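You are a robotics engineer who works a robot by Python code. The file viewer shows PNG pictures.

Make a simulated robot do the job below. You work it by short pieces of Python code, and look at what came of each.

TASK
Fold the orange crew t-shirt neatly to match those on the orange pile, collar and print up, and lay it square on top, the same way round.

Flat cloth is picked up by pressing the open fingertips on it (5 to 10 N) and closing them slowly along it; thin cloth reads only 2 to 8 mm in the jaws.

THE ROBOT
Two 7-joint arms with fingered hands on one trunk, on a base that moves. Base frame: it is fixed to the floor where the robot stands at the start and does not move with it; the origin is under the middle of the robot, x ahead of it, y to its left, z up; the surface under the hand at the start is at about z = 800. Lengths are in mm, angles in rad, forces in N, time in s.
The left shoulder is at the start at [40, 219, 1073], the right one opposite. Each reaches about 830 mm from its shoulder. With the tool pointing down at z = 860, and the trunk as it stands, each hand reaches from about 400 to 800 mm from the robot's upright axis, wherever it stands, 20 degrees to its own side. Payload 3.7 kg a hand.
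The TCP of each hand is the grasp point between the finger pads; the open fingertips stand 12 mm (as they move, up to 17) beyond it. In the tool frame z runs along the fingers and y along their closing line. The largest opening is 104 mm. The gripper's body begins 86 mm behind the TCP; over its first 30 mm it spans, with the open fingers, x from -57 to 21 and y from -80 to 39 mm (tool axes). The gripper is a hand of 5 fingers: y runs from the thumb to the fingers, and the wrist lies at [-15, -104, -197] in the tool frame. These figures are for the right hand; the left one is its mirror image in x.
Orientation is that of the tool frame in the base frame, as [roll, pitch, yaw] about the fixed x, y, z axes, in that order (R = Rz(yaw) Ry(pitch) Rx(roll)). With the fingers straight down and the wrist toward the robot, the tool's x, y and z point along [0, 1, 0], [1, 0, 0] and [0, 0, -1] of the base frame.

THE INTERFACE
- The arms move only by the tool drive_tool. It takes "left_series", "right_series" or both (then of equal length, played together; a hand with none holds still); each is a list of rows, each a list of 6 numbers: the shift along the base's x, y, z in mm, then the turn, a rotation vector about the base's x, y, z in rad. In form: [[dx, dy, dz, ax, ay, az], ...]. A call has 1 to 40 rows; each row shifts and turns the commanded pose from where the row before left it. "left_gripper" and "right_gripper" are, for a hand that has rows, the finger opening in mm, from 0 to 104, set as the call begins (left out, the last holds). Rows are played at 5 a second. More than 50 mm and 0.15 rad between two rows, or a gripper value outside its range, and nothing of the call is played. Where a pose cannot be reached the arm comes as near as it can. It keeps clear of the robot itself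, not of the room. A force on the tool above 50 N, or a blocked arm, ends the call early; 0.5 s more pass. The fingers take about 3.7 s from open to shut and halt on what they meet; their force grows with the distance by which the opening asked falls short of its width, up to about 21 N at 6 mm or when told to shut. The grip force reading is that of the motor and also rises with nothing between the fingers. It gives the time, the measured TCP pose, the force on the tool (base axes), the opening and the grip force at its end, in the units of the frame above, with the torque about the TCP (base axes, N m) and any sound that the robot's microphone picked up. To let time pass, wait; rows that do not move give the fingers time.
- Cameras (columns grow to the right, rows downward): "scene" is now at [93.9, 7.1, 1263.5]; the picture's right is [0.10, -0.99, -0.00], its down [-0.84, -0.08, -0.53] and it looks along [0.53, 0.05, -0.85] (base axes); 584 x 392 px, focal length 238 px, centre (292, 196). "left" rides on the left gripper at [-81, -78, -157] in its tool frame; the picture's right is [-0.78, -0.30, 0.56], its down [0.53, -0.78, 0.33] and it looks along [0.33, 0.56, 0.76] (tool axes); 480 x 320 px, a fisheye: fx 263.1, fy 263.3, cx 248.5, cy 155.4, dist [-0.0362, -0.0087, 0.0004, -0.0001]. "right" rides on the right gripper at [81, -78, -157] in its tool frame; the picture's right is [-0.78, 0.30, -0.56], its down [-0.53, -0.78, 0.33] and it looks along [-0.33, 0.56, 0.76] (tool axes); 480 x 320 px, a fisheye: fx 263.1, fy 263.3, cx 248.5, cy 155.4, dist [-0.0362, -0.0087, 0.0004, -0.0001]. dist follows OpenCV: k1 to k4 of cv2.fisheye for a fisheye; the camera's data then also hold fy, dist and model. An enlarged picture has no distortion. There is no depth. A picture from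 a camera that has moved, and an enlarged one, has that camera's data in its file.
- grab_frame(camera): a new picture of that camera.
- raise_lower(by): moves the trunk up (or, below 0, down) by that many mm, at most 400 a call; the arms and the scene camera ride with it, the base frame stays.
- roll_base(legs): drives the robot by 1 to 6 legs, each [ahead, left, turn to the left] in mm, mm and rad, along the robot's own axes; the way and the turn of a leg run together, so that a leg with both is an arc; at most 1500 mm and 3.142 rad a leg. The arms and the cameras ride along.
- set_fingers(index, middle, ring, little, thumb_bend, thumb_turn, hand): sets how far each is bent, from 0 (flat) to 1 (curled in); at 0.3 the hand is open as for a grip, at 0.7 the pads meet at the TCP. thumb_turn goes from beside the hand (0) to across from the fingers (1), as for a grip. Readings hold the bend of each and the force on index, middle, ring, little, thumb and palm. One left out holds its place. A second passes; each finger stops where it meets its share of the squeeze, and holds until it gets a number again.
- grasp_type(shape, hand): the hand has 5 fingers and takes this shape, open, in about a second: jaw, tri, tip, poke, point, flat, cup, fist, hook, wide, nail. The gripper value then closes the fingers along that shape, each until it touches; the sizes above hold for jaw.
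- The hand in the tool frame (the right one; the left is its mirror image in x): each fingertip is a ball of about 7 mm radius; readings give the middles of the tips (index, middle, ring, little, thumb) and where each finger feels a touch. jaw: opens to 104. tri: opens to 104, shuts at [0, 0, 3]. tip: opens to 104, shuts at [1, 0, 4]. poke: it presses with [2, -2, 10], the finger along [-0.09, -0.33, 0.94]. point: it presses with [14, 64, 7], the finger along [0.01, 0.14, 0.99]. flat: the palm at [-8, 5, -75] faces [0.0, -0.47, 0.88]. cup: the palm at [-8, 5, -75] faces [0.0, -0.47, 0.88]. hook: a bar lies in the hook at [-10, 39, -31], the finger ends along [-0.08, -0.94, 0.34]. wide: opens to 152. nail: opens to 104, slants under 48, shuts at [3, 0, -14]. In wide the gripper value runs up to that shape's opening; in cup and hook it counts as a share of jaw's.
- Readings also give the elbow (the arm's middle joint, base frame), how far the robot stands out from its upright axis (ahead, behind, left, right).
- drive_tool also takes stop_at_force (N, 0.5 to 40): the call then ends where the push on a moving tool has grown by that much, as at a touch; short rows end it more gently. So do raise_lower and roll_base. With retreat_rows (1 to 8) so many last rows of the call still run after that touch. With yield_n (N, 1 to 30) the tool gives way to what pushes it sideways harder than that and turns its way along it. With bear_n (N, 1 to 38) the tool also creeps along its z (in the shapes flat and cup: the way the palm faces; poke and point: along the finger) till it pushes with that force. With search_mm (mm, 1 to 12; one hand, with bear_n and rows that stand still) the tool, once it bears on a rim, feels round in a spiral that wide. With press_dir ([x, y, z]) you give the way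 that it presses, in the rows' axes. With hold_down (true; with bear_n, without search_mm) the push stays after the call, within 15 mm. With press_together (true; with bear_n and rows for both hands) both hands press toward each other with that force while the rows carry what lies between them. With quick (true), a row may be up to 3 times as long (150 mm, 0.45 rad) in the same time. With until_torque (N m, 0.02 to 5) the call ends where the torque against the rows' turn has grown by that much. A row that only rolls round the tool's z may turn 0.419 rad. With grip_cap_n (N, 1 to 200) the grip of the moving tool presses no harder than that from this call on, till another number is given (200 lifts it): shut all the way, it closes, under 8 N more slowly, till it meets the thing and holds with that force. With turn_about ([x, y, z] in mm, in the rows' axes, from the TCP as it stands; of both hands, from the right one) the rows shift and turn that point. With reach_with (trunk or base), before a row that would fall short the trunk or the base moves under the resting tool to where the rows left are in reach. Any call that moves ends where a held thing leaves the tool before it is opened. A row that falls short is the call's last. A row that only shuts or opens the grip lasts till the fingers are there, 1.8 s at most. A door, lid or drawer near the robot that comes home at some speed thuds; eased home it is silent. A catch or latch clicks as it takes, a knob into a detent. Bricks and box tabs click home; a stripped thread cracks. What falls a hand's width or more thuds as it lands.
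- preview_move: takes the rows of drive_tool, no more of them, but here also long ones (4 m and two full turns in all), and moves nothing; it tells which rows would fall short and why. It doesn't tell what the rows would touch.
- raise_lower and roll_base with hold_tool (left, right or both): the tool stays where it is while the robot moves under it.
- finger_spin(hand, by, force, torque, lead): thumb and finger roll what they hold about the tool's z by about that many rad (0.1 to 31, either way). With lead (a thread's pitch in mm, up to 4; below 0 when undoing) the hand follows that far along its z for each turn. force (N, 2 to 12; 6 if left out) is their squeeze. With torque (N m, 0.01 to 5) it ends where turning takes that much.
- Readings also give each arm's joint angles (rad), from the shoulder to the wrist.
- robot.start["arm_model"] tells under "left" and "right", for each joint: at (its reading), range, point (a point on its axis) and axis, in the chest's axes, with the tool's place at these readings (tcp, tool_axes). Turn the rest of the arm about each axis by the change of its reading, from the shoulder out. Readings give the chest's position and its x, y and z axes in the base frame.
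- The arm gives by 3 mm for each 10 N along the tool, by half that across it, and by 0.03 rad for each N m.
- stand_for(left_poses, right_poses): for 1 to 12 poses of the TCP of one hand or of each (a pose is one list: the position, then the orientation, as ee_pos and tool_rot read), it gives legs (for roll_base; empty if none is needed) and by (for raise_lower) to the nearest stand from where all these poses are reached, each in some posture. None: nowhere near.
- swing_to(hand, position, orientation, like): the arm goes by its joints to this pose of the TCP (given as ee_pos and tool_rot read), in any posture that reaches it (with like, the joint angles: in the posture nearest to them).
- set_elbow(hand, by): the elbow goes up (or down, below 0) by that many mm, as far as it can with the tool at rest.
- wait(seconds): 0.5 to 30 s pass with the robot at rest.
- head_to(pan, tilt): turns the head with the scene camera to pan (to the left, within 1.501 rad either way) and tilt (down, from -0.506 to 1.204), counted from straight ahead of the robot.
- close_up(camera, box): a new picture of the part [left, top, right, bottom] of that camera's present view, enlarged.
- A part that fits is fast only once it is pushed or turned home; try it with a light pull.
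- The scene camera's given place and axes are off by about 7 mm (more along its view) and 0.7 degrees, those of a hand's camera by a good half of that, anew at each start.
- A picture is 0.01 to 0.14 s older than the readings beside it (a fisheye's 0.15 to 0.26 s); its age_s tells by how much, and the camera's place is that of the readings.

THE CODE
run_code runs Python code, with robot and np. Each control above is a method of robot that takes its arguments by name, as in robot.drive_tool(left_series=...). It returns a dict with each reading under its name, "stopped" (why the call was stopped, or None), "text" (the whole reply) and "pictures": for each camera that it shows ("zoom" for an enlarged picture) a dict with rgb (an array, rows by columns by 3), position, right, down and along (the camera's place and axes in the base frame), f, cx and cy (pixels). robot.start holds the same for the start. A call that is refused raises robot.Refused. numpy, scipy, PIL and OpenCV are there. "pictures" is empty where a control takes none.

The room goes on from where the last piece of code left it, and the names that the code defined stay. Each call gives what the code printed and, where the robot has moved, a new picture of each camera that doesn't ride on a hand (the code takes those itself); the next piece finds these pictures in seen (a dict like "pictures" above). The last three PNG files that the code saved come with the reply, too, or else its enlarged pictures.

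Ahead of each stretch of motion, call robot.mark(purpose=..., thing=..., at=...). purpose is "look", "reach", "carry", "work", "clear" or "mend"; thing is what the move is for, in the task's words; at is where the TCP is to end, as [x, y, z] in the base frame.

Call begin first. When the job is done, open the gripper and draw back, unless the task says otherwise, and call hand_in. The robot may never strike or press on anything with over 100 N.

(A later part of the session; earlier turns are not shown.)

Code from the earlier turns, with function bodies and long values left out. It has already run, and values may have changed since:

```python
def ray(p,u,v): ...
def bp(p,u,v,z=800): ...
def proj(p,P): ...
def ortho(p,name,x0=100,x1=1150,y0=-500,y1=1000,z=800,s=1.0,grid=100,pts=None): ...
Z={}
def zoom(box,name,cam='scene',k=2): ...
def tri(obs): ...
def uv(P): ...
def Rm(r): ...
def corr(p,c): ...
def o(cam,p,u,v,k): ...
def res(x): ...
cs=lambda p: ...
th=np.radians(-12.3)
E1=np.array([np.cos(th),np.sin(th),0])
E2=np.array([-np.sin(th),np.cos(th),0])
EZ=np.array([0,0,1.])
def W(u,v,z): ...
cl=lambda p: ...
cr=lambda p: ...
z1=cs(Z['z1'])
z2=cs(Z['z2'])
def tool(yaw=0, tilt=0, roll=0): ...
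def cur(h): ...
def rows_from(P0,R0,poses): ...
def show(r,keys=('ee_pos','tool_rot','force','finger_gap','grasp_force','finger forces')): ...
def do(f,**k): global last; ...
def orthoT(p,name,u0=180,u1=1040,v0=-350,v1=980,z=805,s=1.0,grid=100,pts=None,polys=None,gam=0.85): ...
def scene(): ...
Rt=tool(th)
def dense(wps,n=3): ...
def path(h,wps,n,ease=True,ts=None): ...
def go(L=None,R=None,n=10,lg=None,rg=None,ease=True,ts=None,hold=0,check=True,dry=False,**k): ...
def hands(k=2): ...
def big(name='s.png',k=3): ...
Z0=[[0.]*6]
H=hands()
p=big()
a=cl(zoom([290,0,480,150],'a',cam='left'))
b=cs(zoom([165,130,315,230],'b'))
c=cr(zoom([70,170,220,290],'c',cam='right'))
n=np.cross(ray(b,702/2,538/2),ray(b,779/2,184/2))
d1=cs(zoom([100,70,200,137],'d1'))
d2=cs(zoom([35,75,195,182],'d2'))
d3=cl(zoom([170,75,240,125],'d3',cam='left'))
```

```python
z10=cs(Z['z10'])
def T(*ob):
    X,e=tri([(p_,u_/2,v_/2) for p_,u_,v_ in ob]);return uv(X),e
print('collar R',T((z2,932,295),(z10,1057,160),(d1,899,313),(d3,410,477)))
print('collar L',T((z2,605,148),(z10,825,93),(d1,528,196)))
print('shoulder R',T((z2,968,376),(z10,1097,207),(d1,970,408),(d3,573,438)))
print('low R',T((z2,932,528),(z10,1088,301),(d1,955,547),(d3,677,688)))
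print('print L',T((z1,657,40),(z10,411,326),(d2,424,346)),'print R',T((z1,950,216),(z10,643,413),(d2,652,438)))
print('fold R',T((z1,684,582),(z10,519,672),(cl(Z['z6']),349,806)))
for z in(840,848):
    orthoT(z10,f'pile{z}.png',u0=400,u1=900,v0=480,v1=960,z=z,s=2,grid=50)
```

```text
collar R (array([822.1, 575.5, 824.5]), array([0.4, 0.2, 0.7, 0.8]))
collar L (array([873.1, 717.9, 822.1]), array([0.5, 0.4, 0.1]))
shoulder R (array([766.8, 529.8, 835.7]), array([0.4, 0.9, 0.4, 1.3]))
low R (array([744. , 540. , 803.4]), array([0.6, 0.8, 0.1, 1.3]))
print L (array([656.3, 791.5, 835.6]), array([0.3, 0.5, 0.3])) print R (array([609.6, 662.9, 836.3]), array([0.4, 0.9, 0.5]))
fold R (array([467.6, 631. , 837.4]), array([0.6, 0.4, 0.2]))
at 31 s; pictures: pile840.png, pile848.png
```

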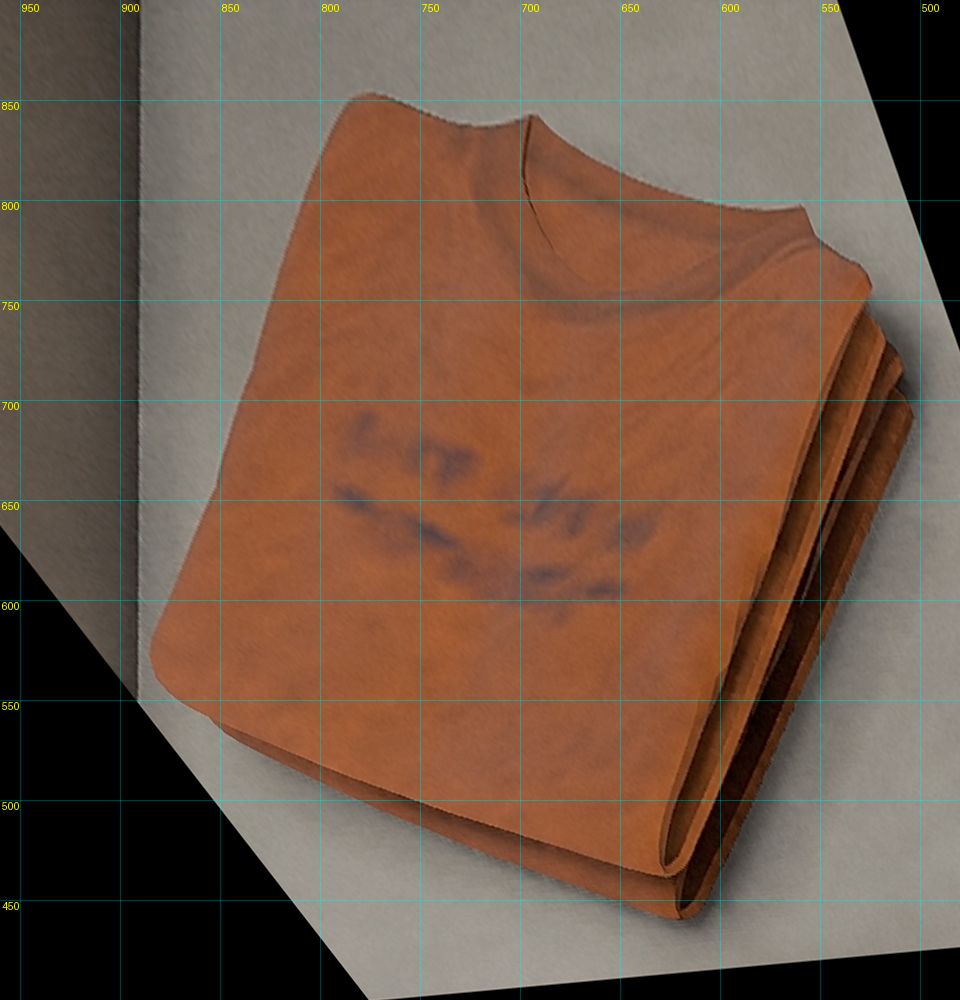

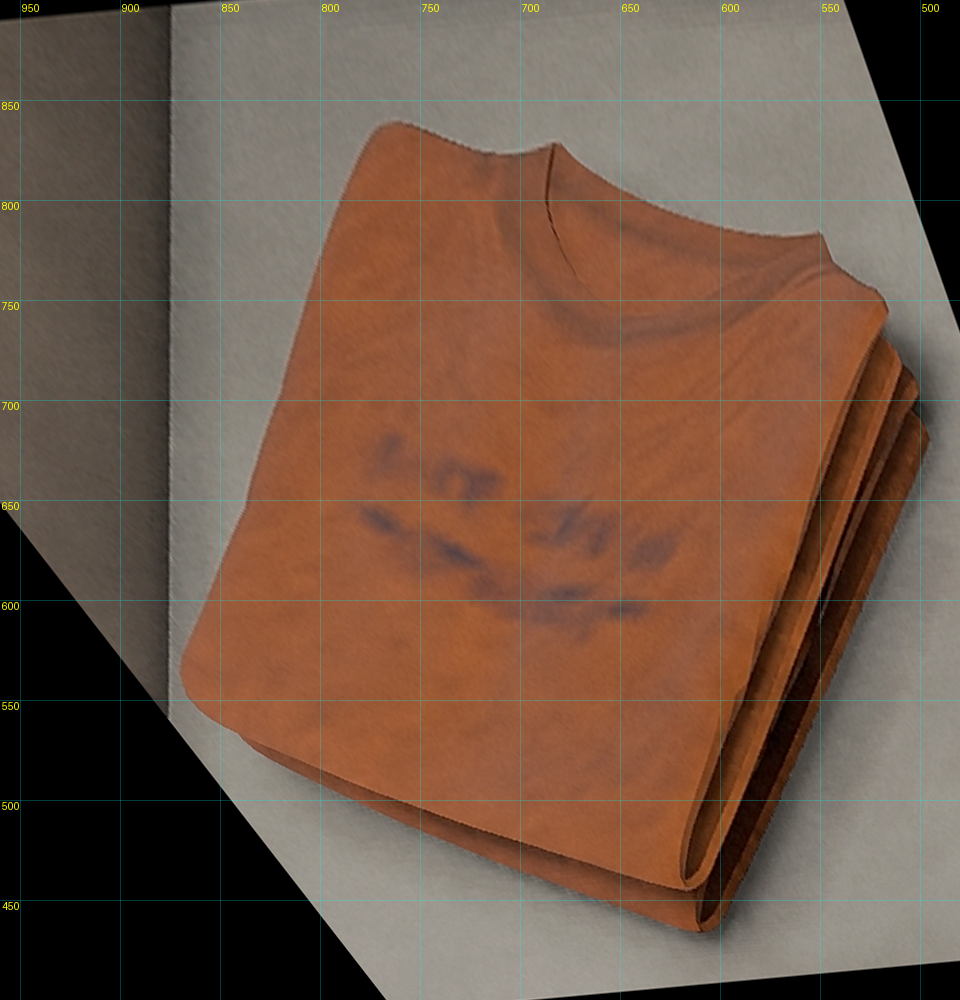

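```python
Rb=tool(th,-0.25)
L=dense([(W(645,401,860),Rt),(W(645,401,815),Rt),(W(540,403,960),Rt),(W(400,405,1050),Rt),(W(520,405,925),tool(th,-0.15)),(W(635,405,825),Rb),(W(665,430,880),Rb)])
Rr=[(P-616*E2-5*EZ,R) for P,R in L]
pv=robot.preview_move(left_series=rows_from(*cur('left'),L),right_series=rows_from(*cur('right'),Rr));print(pv['text'][:500])
robot.mark(purpose='reach',thing='orange crew t-shirt',at=[float(a) for a in W(645,401,815)])
r=go(L=[(W(610,408,880),Rt),(W(644,401,842),Rt),(W(645,401,823),Rt)],R=[(W(610,-220,875),Rt),(W(642,-213,837),Rt),(W(643,-213,818),Rt)],n=12,lg=52,rg=52,ts=[0.62,0.86,1])
r=do('drive_tool',left_series=Z0*4,right_series=Z0*4,bear_n=7)
H=hands();p=big()
```

```text
every row is in reach
left fingertips at the last pose, as now bent (base frame): [[766.0, 267.0, 869.0], [769.0, 284.0, 869.0], [774.0, 300.0, 872.0], [782.0, 314.0, 884.0], [711.0, 285.0, 885.0]]
right fingertips at the last pose, as now bent (base frame): [[638.0, -324.0, 864.0], [634.0, -340.0, 864.0], [632.0, -356.0, 867.0], [633.0, -373.0, 879.0], [581.0, -317.0, 879.0]]
t 34.8 stopped None base [34.2, 88.6, -0.218] chest z 1178.9
  left uv [643.8 402.1 823.8] {'ee_pos': [714.7, 255.7, 823.8], 'tool_rot': [-3.138, -0.005, 1.353], 'force': [0.0, -0.2, -0.1], 'finger_gap': 50.8, 'grasp_force': 0.1, 'finger forces': [0.0, 0.0, 0.2, 0.0, 0.1, 0.0]}
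  right uv [ 642.8 -213.6  817.5] {'ee_pos': [582.5, -345.6, 817.5], 'tool_rot': [-3.142, 0.0, 1.351], 'force': [-0.1, -0.3, -0.3], 'finger_gap': 51.4, 'grasp_force': 0.0, 'finger forces': [0.0, 0.0, 0.0, 0.1, 0.0, 0.1]}
t 36.1 stopped None base [34.2, 88.6, -0.218] chest z 1179.3
  left uv [644.7 401.5 815.8] {'ee_pos': [715.4, 254.9, 815.8], 'tool_rot': [3.14, -0.005, 1.353], 'force': [-0.6, 0.1, 5.9], 'finger_gap': 52.1, 'grasp_force': 0.1, 'finger forces': [0.0, 0.0, 0.0, 0.1, 0.1, 0.0]}
  right uv [ 643.3 -212.9  809.5] {'ee_pos': [583.2, -345.1, 809.5], 'tool_rot': [3.139, -0.002, 1.351], 'force': [-0.5, -0.1, 5.8], 'finger_gap': 51.8, 'grasp_force': 0.1, 'finger forces': [0.0, 0.1, 0.0, 0.0, 0.1, 0.0]}
at 36 s; pictures: scene, hands.png, s.png
```

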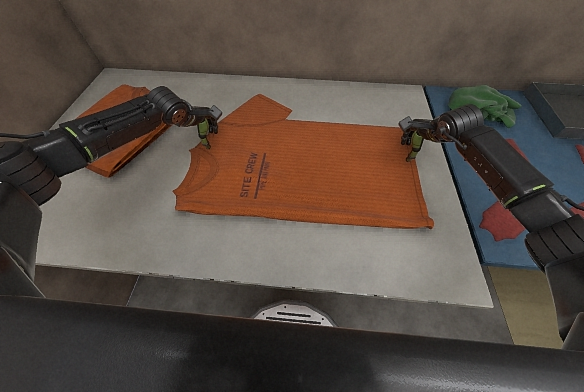

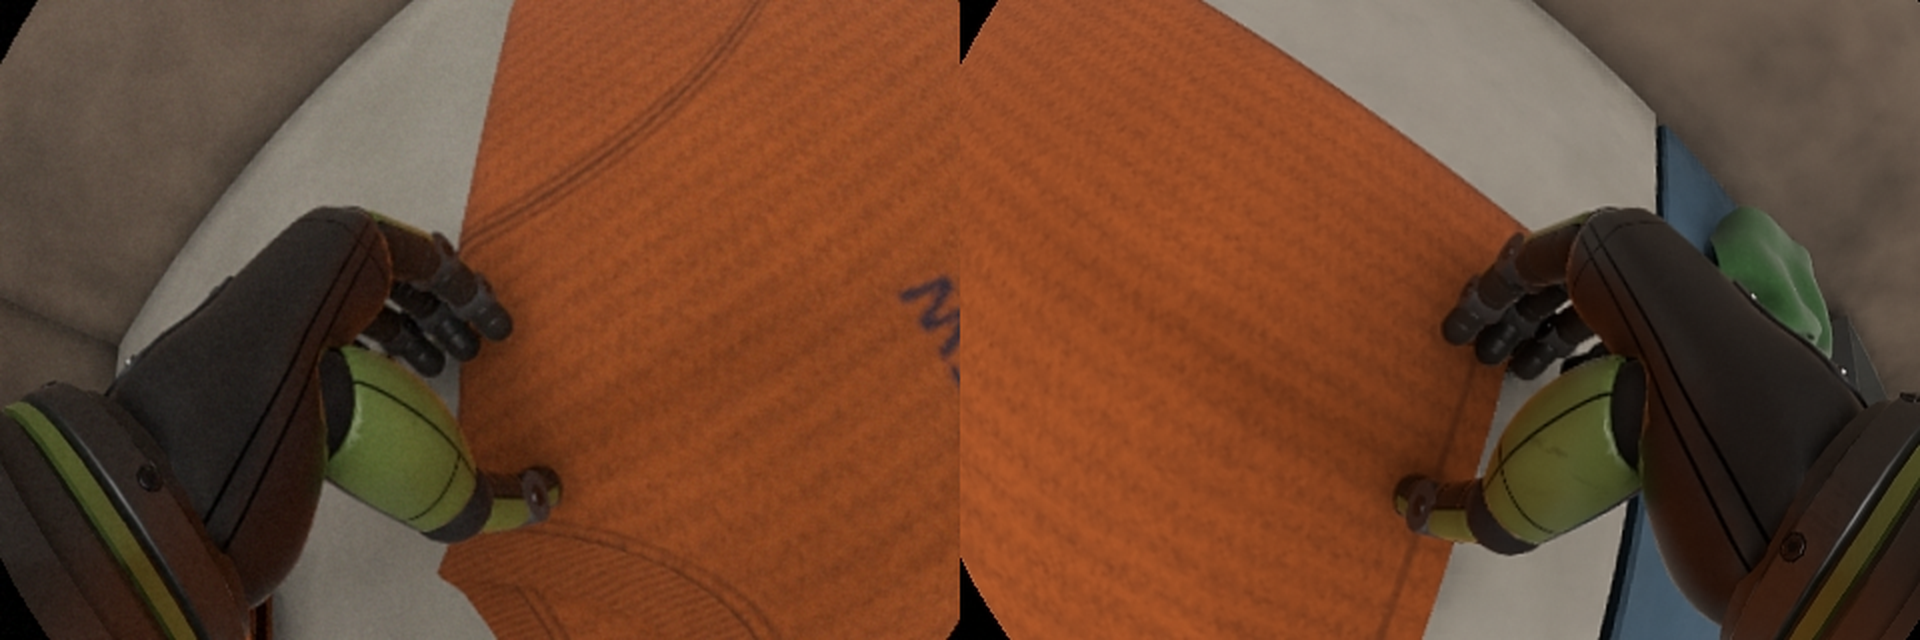

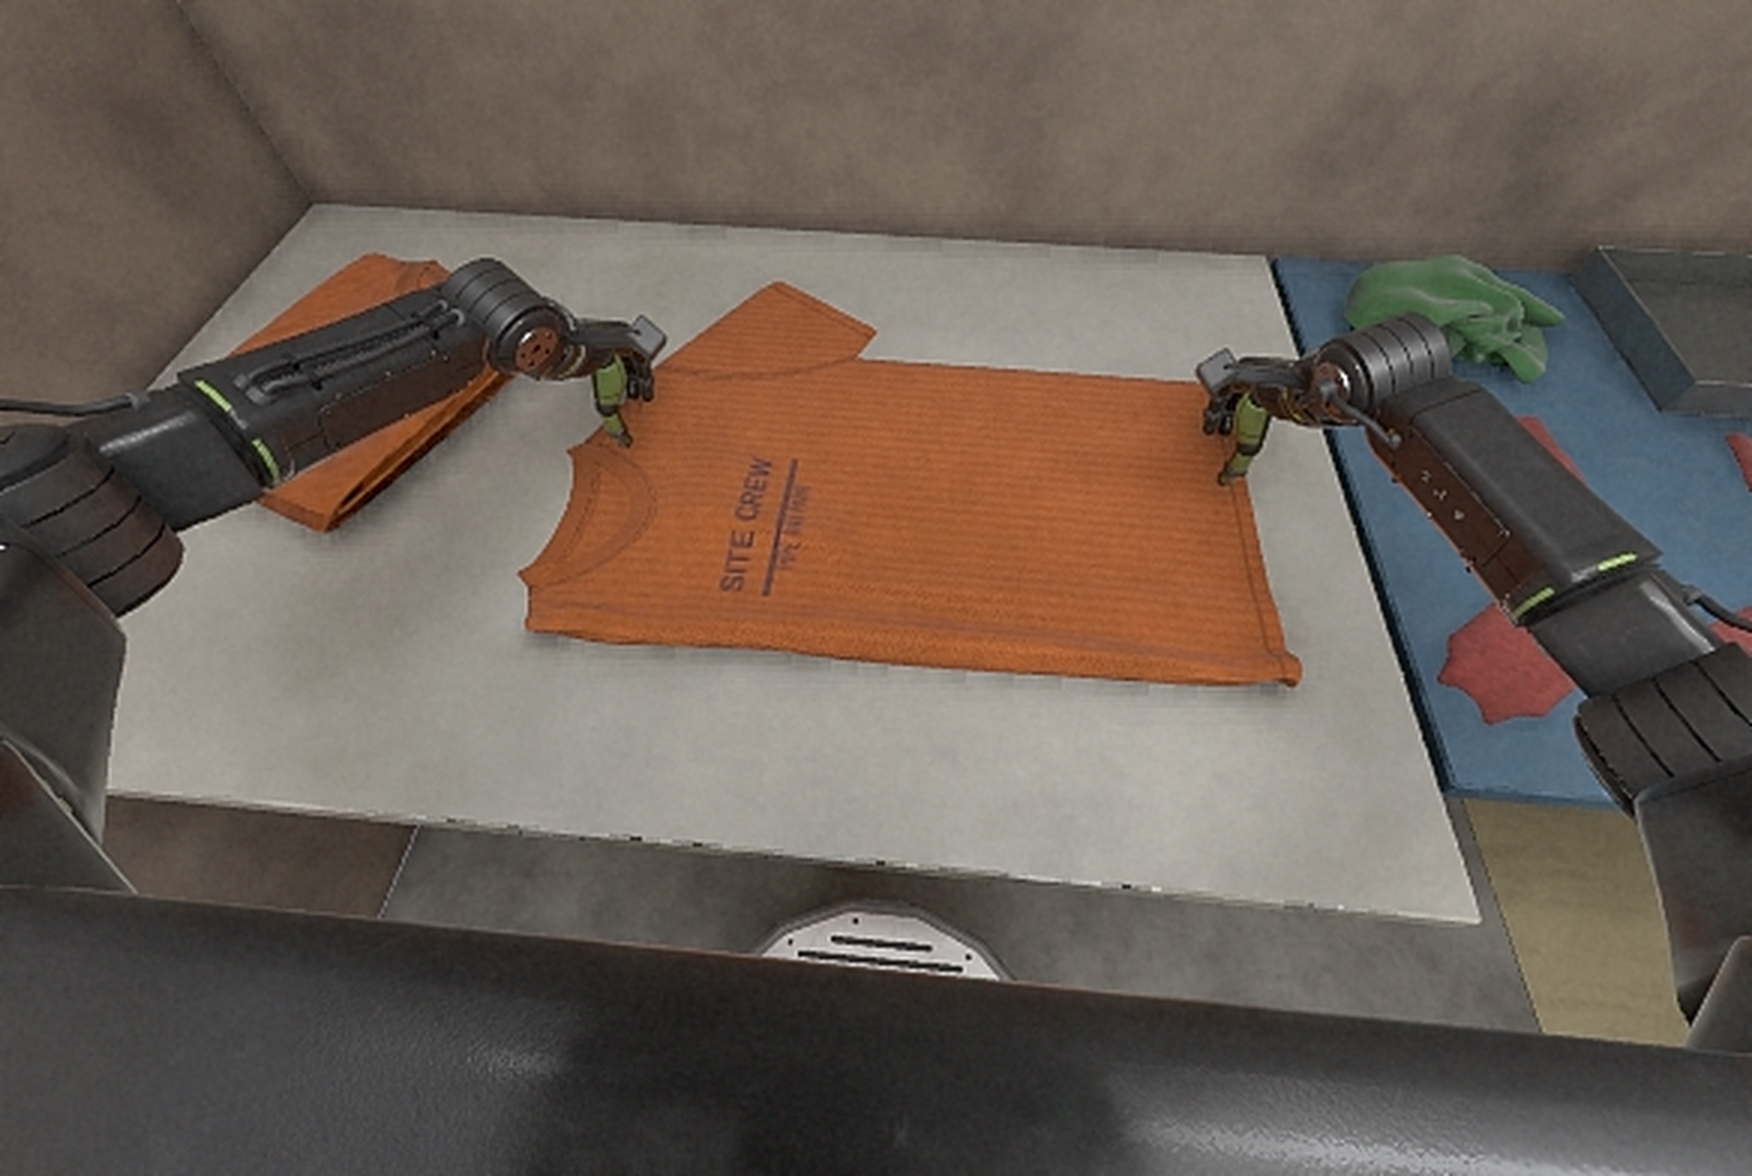

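```python
st=[[float(a) for a in -2.2*E1]+[0.,0.,0.]]*9+Z0*3
r=do('drive_tool',left_series=st,right_series=st,left_gripper=0,right_gripper=0,bear_n=7)
print(r['left_fingertips'],r['right_fingertips'])
H=hands();p=big()
```

```text
t 39.0 stopped None base [34.2, 88.6, -0.218] chest z 1179.3
  left uv [625.1 399.8 816.5] {'ee_pos': [695.9, 257.5, 816.5], 'tool_rot': [3.14, 0.0, 1.351], 'force': [-1.0, -1.1, 5.8], 'finger_gap': 0.0, 'grasp_force': 21.2, 'finger forces': [0.0, 0.0, 0.0, 0.0, 0.0, 0.0]}
  right uv [ 624.4 -211.6  810.3] {'ee_pos': [565.0, -339.8, 810.3], 'tool_rot': [3.137, -0.002, 1.351], 'force': [0.0, -0.2, 7.7], 'finger_gap': 0.0, 'grasp_force': 20.9, 'finger forces': [0.1, 0.0, 0.0, 0.1, 0.0, 0.0]}
[[-4.6, 5.4, 4.2], [12.3, 4.0, 4.3], [27.7, -0.5, 0.3], [43.6, 1.9, -12.3], [0.8, -10.1, 4.8]] [[5.5, 1.5, 4.3], [-10.8, 4.4, 5.2], [-27.8, 0.0, 0.2], [-42.9, 2.1, -11.9], [-0.7, -13.8, 4.6]]
at 40 s; pictures: scene, hands.png, s.png
```

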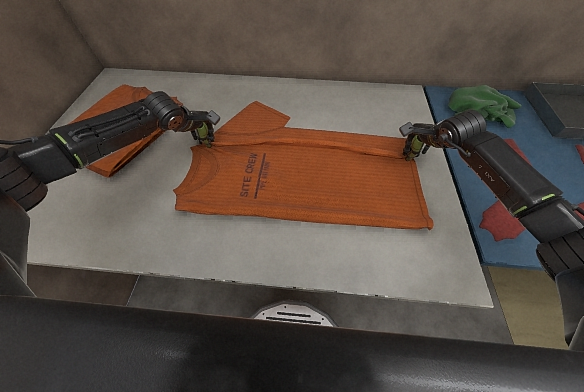

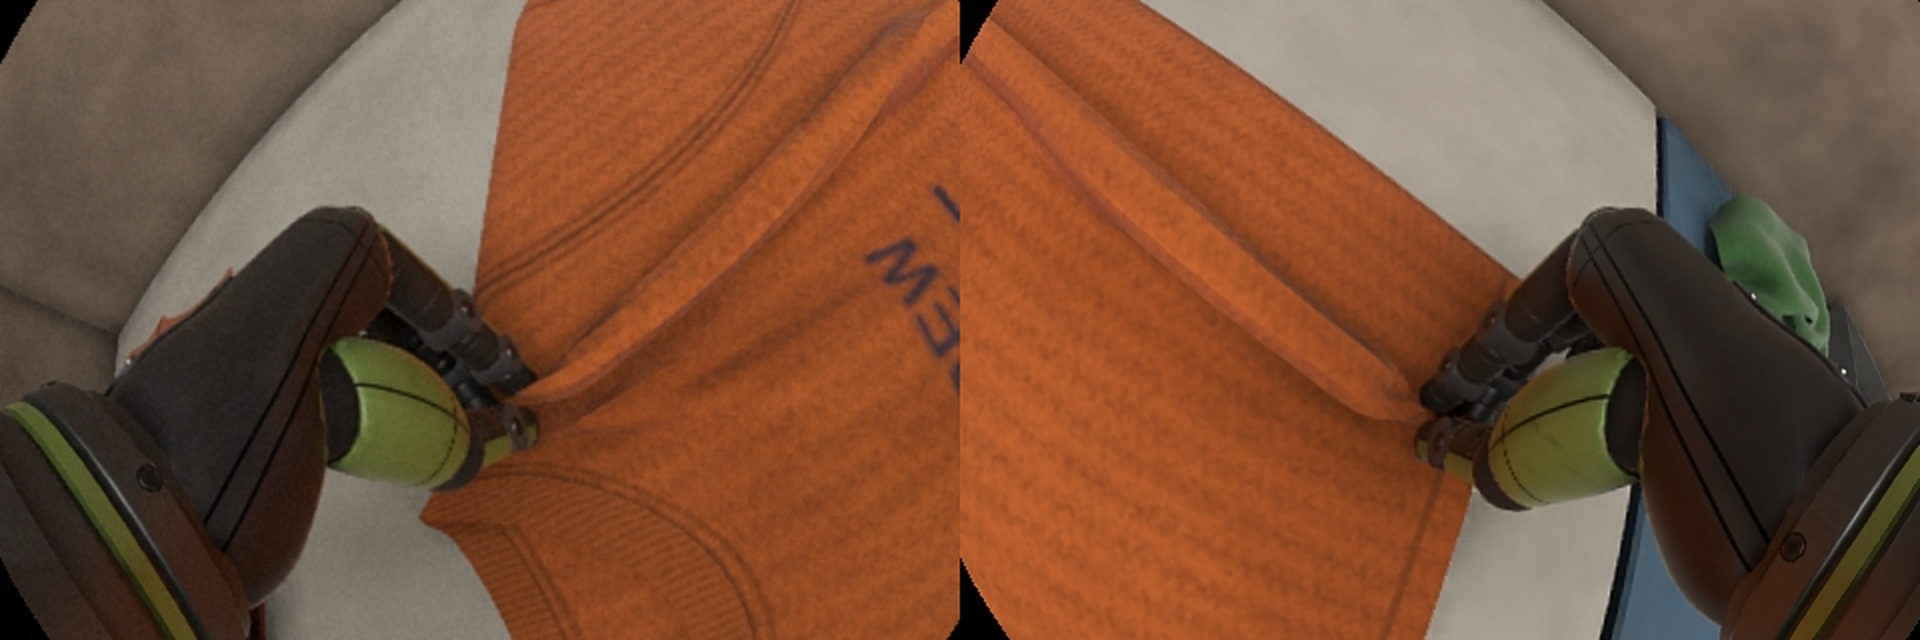

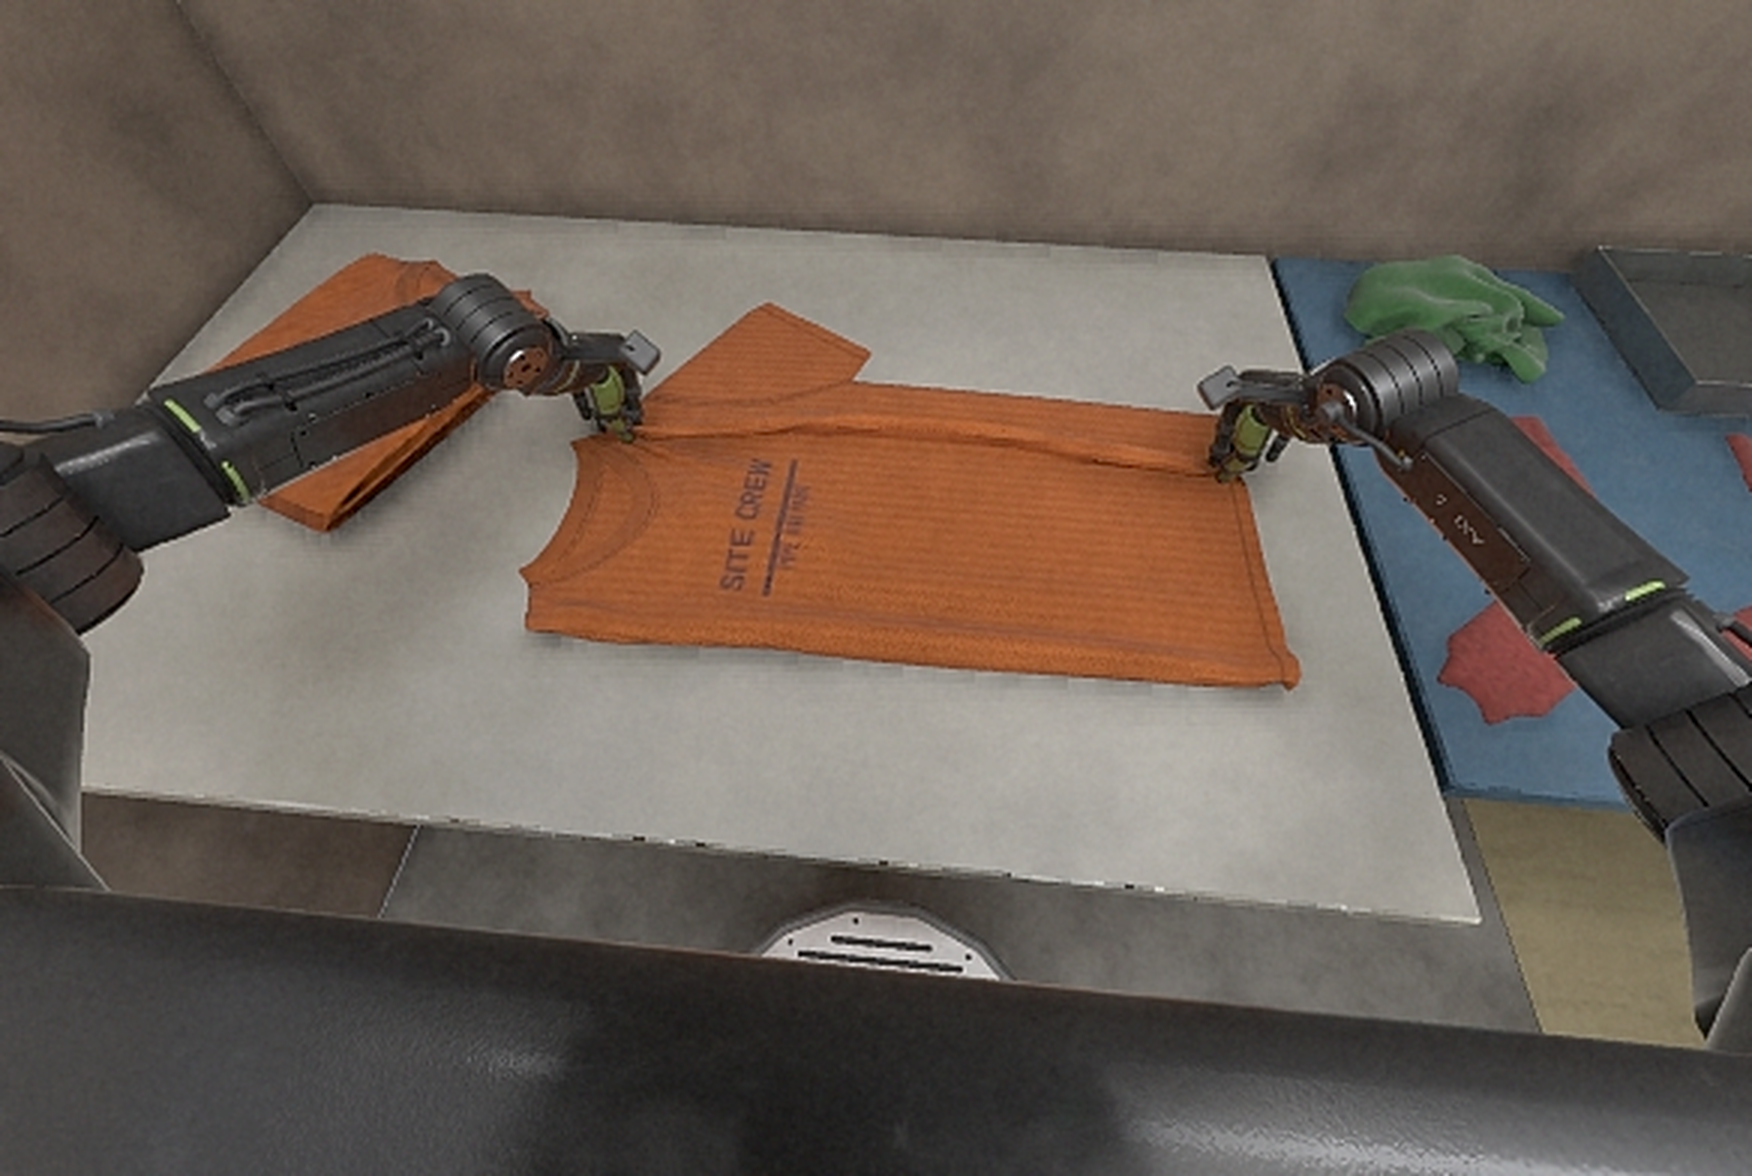

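```python
robot.mark(purpose='work',thing='orange crew t-shirt: fold the far side under',at=[float(a) for a in W(400,404,1055)])
wp=[(620,845,401),(590,895,403),(530,965,404),(465,1022,404),(398,1060,404)]
r=go(L=[(W(u,v,z),Rt) for u,z,v in wp],R=[(W(u,189-v,z-5),Rt) for u,z,v in wp],n=20)
H=hands();p=big()
```

```text
t 44.3 stopped None base [34.2, 88.6, -0.218] chest z 1179.2
  left uv [ 397.5  406.1 1055.9] {'ee_pos': [474.9, 312.1, 1055.9], 'tool_rot': [3.141, 0.0, 1.363], 'force': [-0.1, -1.0, -0.5], 'finger_gap': 0.0, 'grasp_force': 20.7, 'finger forces': [0.0, 0.0, 0.1, 0.0, 0.0, 0.0]}
  right uv [ 396.8 -215.5 1050.3] {'ee_pos': [341.8, -295.1, 1050.3], 'tool_rot': [-3.14, -0.003, 1.36], 'force': [0.5, 1.0, -1.0], 'finger_gap': 0.0, 'grasp_force': 21.2, 'finger forces': [0.1, 0.0, 0.0, 0.1, 0.2, 0.0]}
at 45 s; pictures: scene, hands.png, s.png
```

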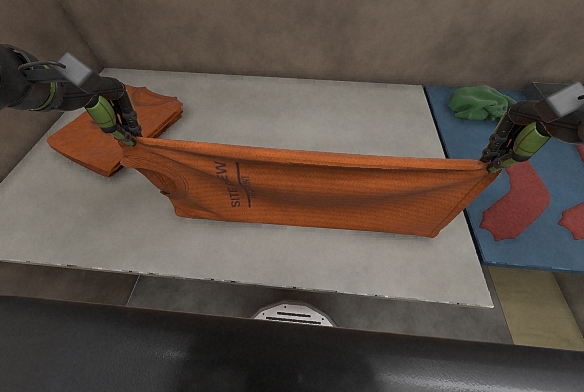

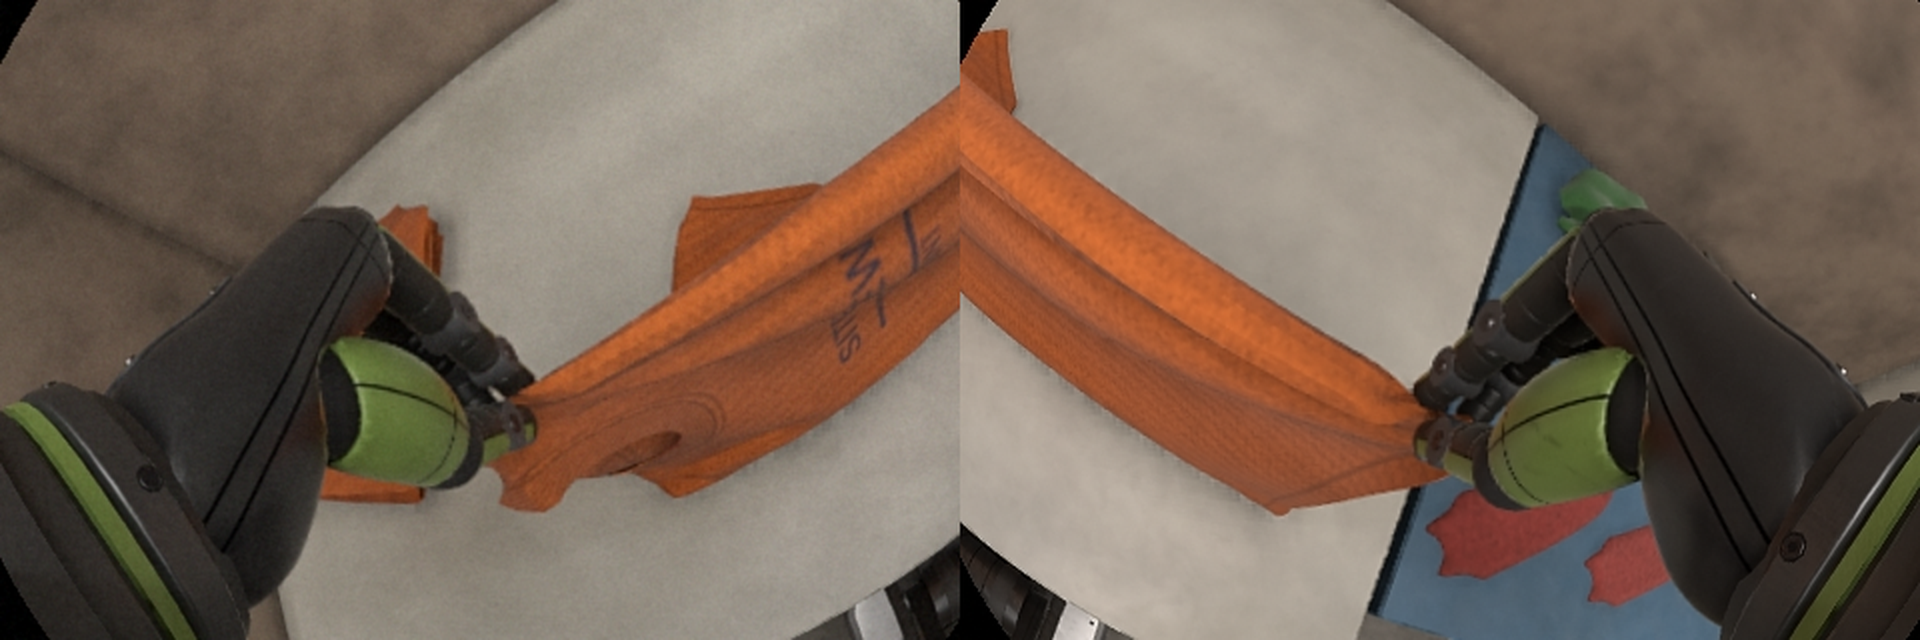

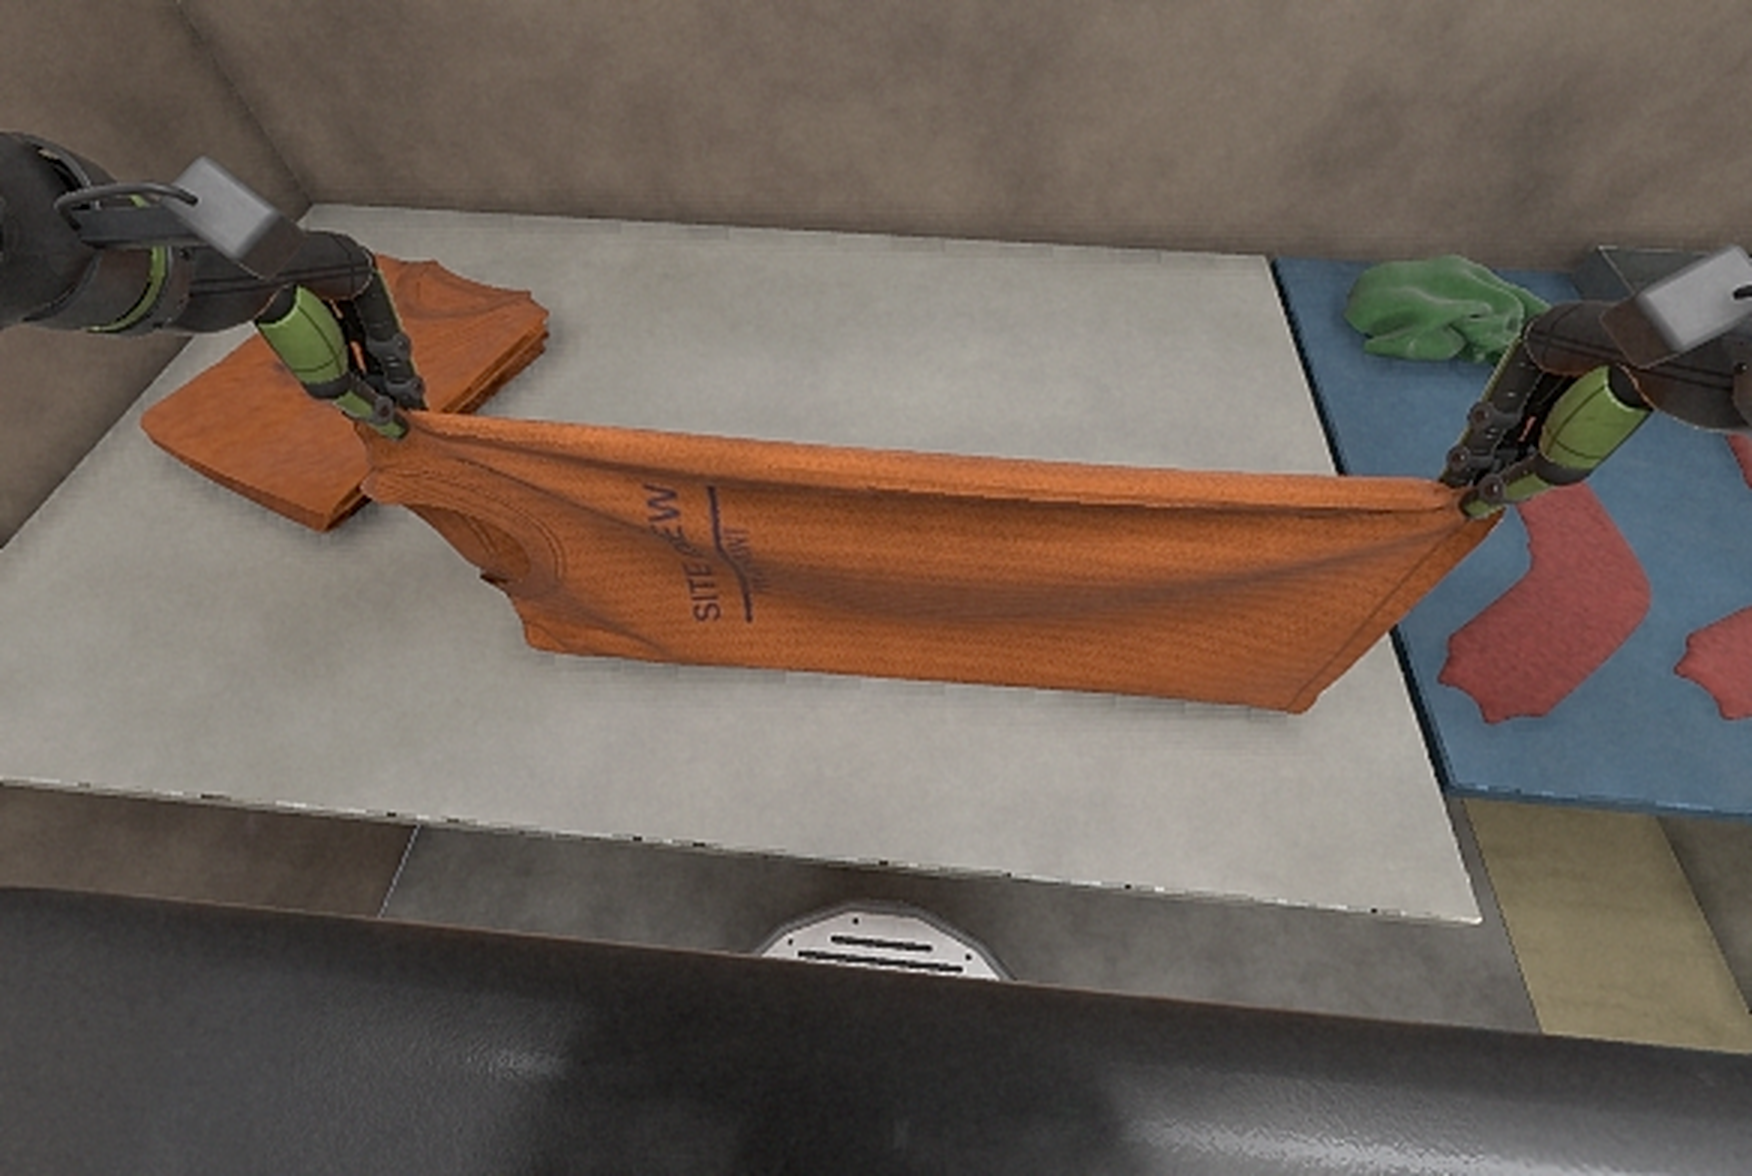

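```python
print('tip',uv(bp(H['left'],692/2,197/2,803)),'corner',uv(bp(H['right'],(1007-960)/2,30/2,803)),'armpit',uv(bp(H['right'],(1016-960)/2,104/2,803)))
for x_,y_ in[(535,648),(750,671),(1000,687),(1300,712)]: print(uv(bp(p,x_/3,y_/3,812)))
a=cl(zoom([310,60,460,180],'a',cam='left'));c=cr(zoom([0,0,90,90],'c',cam='right'));b=cs(zoom([110,125,290,235],'b'))
```

```text
tip [591.1 285.1 803. ] corner [590.1 291.6 803. ] armpit [528.4 184.3 803. ]
[361.5 413.1 812. ]
[356.9 224.3 812. ]
[361.6  13.8 812. ]
[ 361.8 -230.3  812. ]
at 45 s; pictures: a.png, c.png, b.png
```

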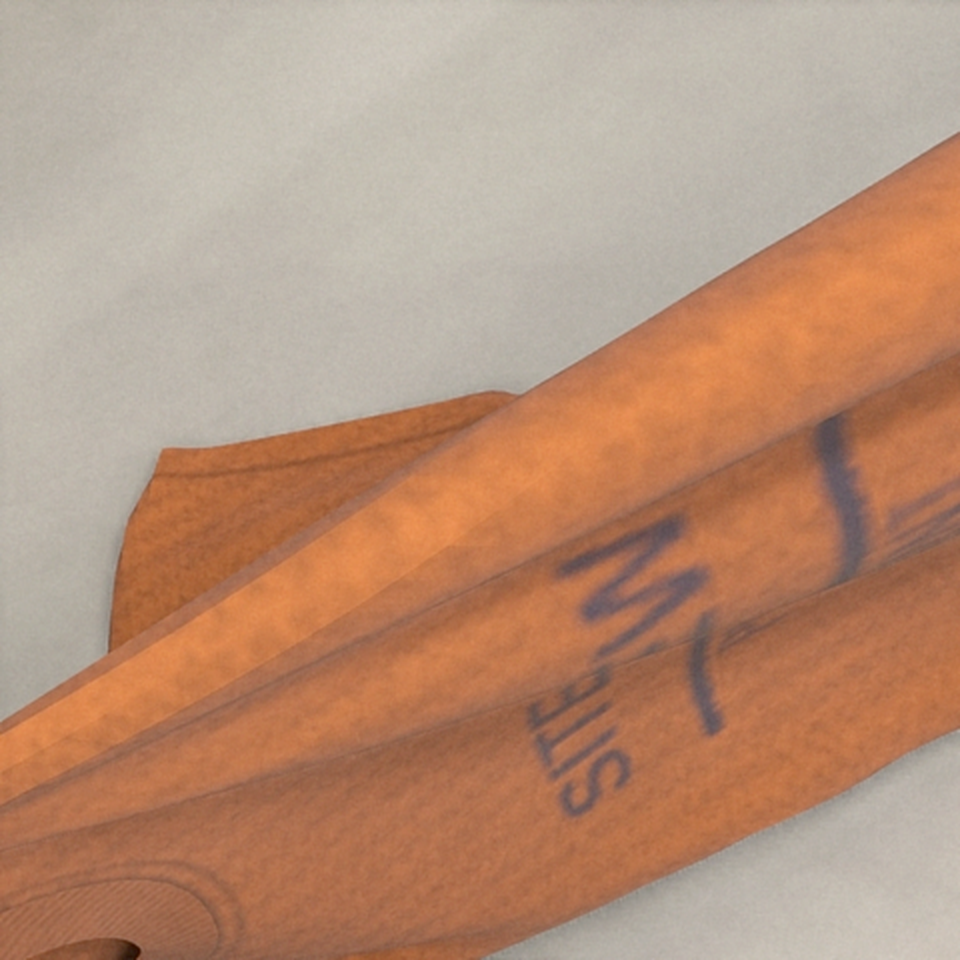

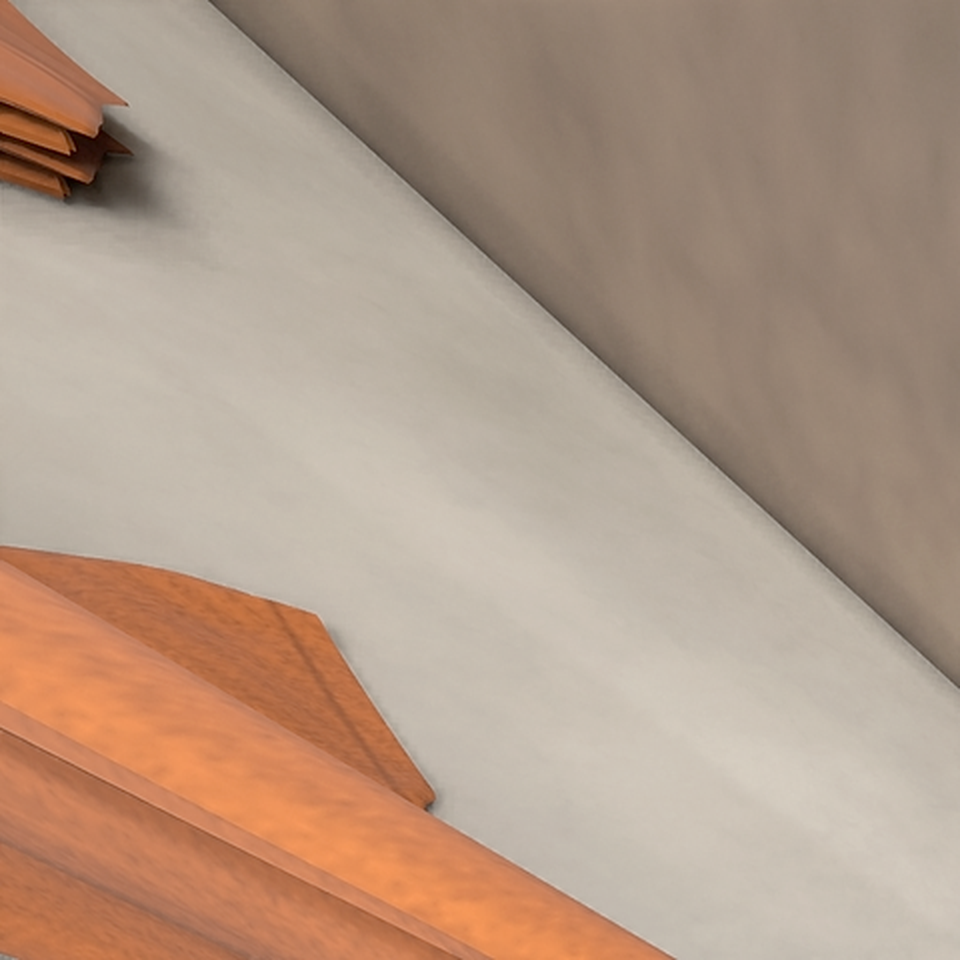

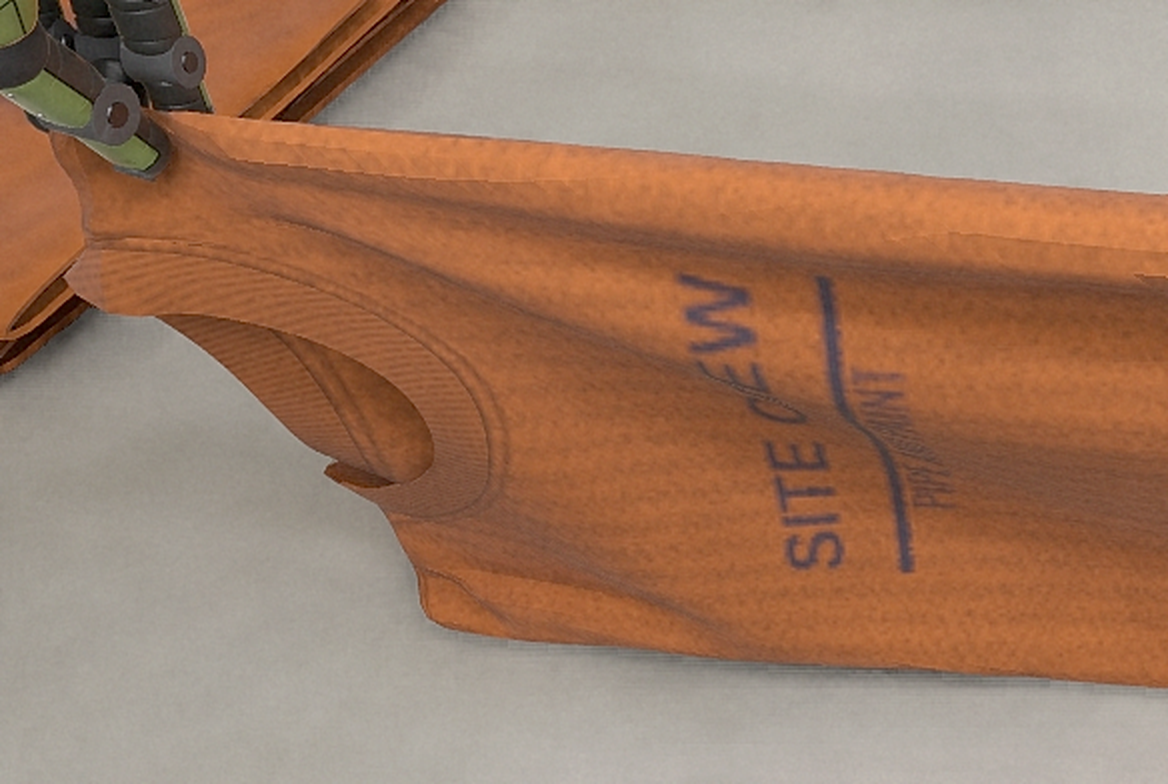

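```python
robot.mark(purpose='work',thing='orange crew t-shirt: fold the far side under',at=[float(a) for a in W(624,404,826)])
wp=[(410,1036,0.0),(445,1006,-0.04),(540,917,-0.15),(598,858,-0.23),(620,830,-0.25)]
r=go(L=[(W(u,405,z),tool(th,t)) for u,z,t in wp],R=[(W(u,-215,z-6),tool(th,t)) for u,z,t in wp],n=20)
H=hands();p=big();orthoT(p,'o.png',u0=300,u1=800,v0=-330,v1=560,s=1.8,z=810,grid=50);
```

```text
t 49.8 stopped None base [34.2, 88.6, -0.218] chest z 1178.4
  left uv [619.6 404.6 829.8] {'ee_pos': [691.6, 263.3, 829.8], 'tool_rot': [-2.89, 0.004, 1.352], 'force': [-0.2, -0.6, 0.1], 'finger_gap': 0.0, 'grasp_force': 21.3, 'finger forces': [0.0, 0.1, 0.0, 0.0, 0.1, 0.1]}
  right uv [ 620.1 -214.7  823.9] {'ee_pos': [560.1, -341.9, 823.9], 'tool_rot': [-2.896, 0.0, 1.355], 'force': [0.1, 0.7, -0.3], 'finger_gap': 0.0, 'grasp_force': 21.1, 'finger forces': [0.1, 0.0, 0.1, 0.1, 0.1, 0.0]}
at 50 s; pictures: scene, hands.png, s.png, o.png
```

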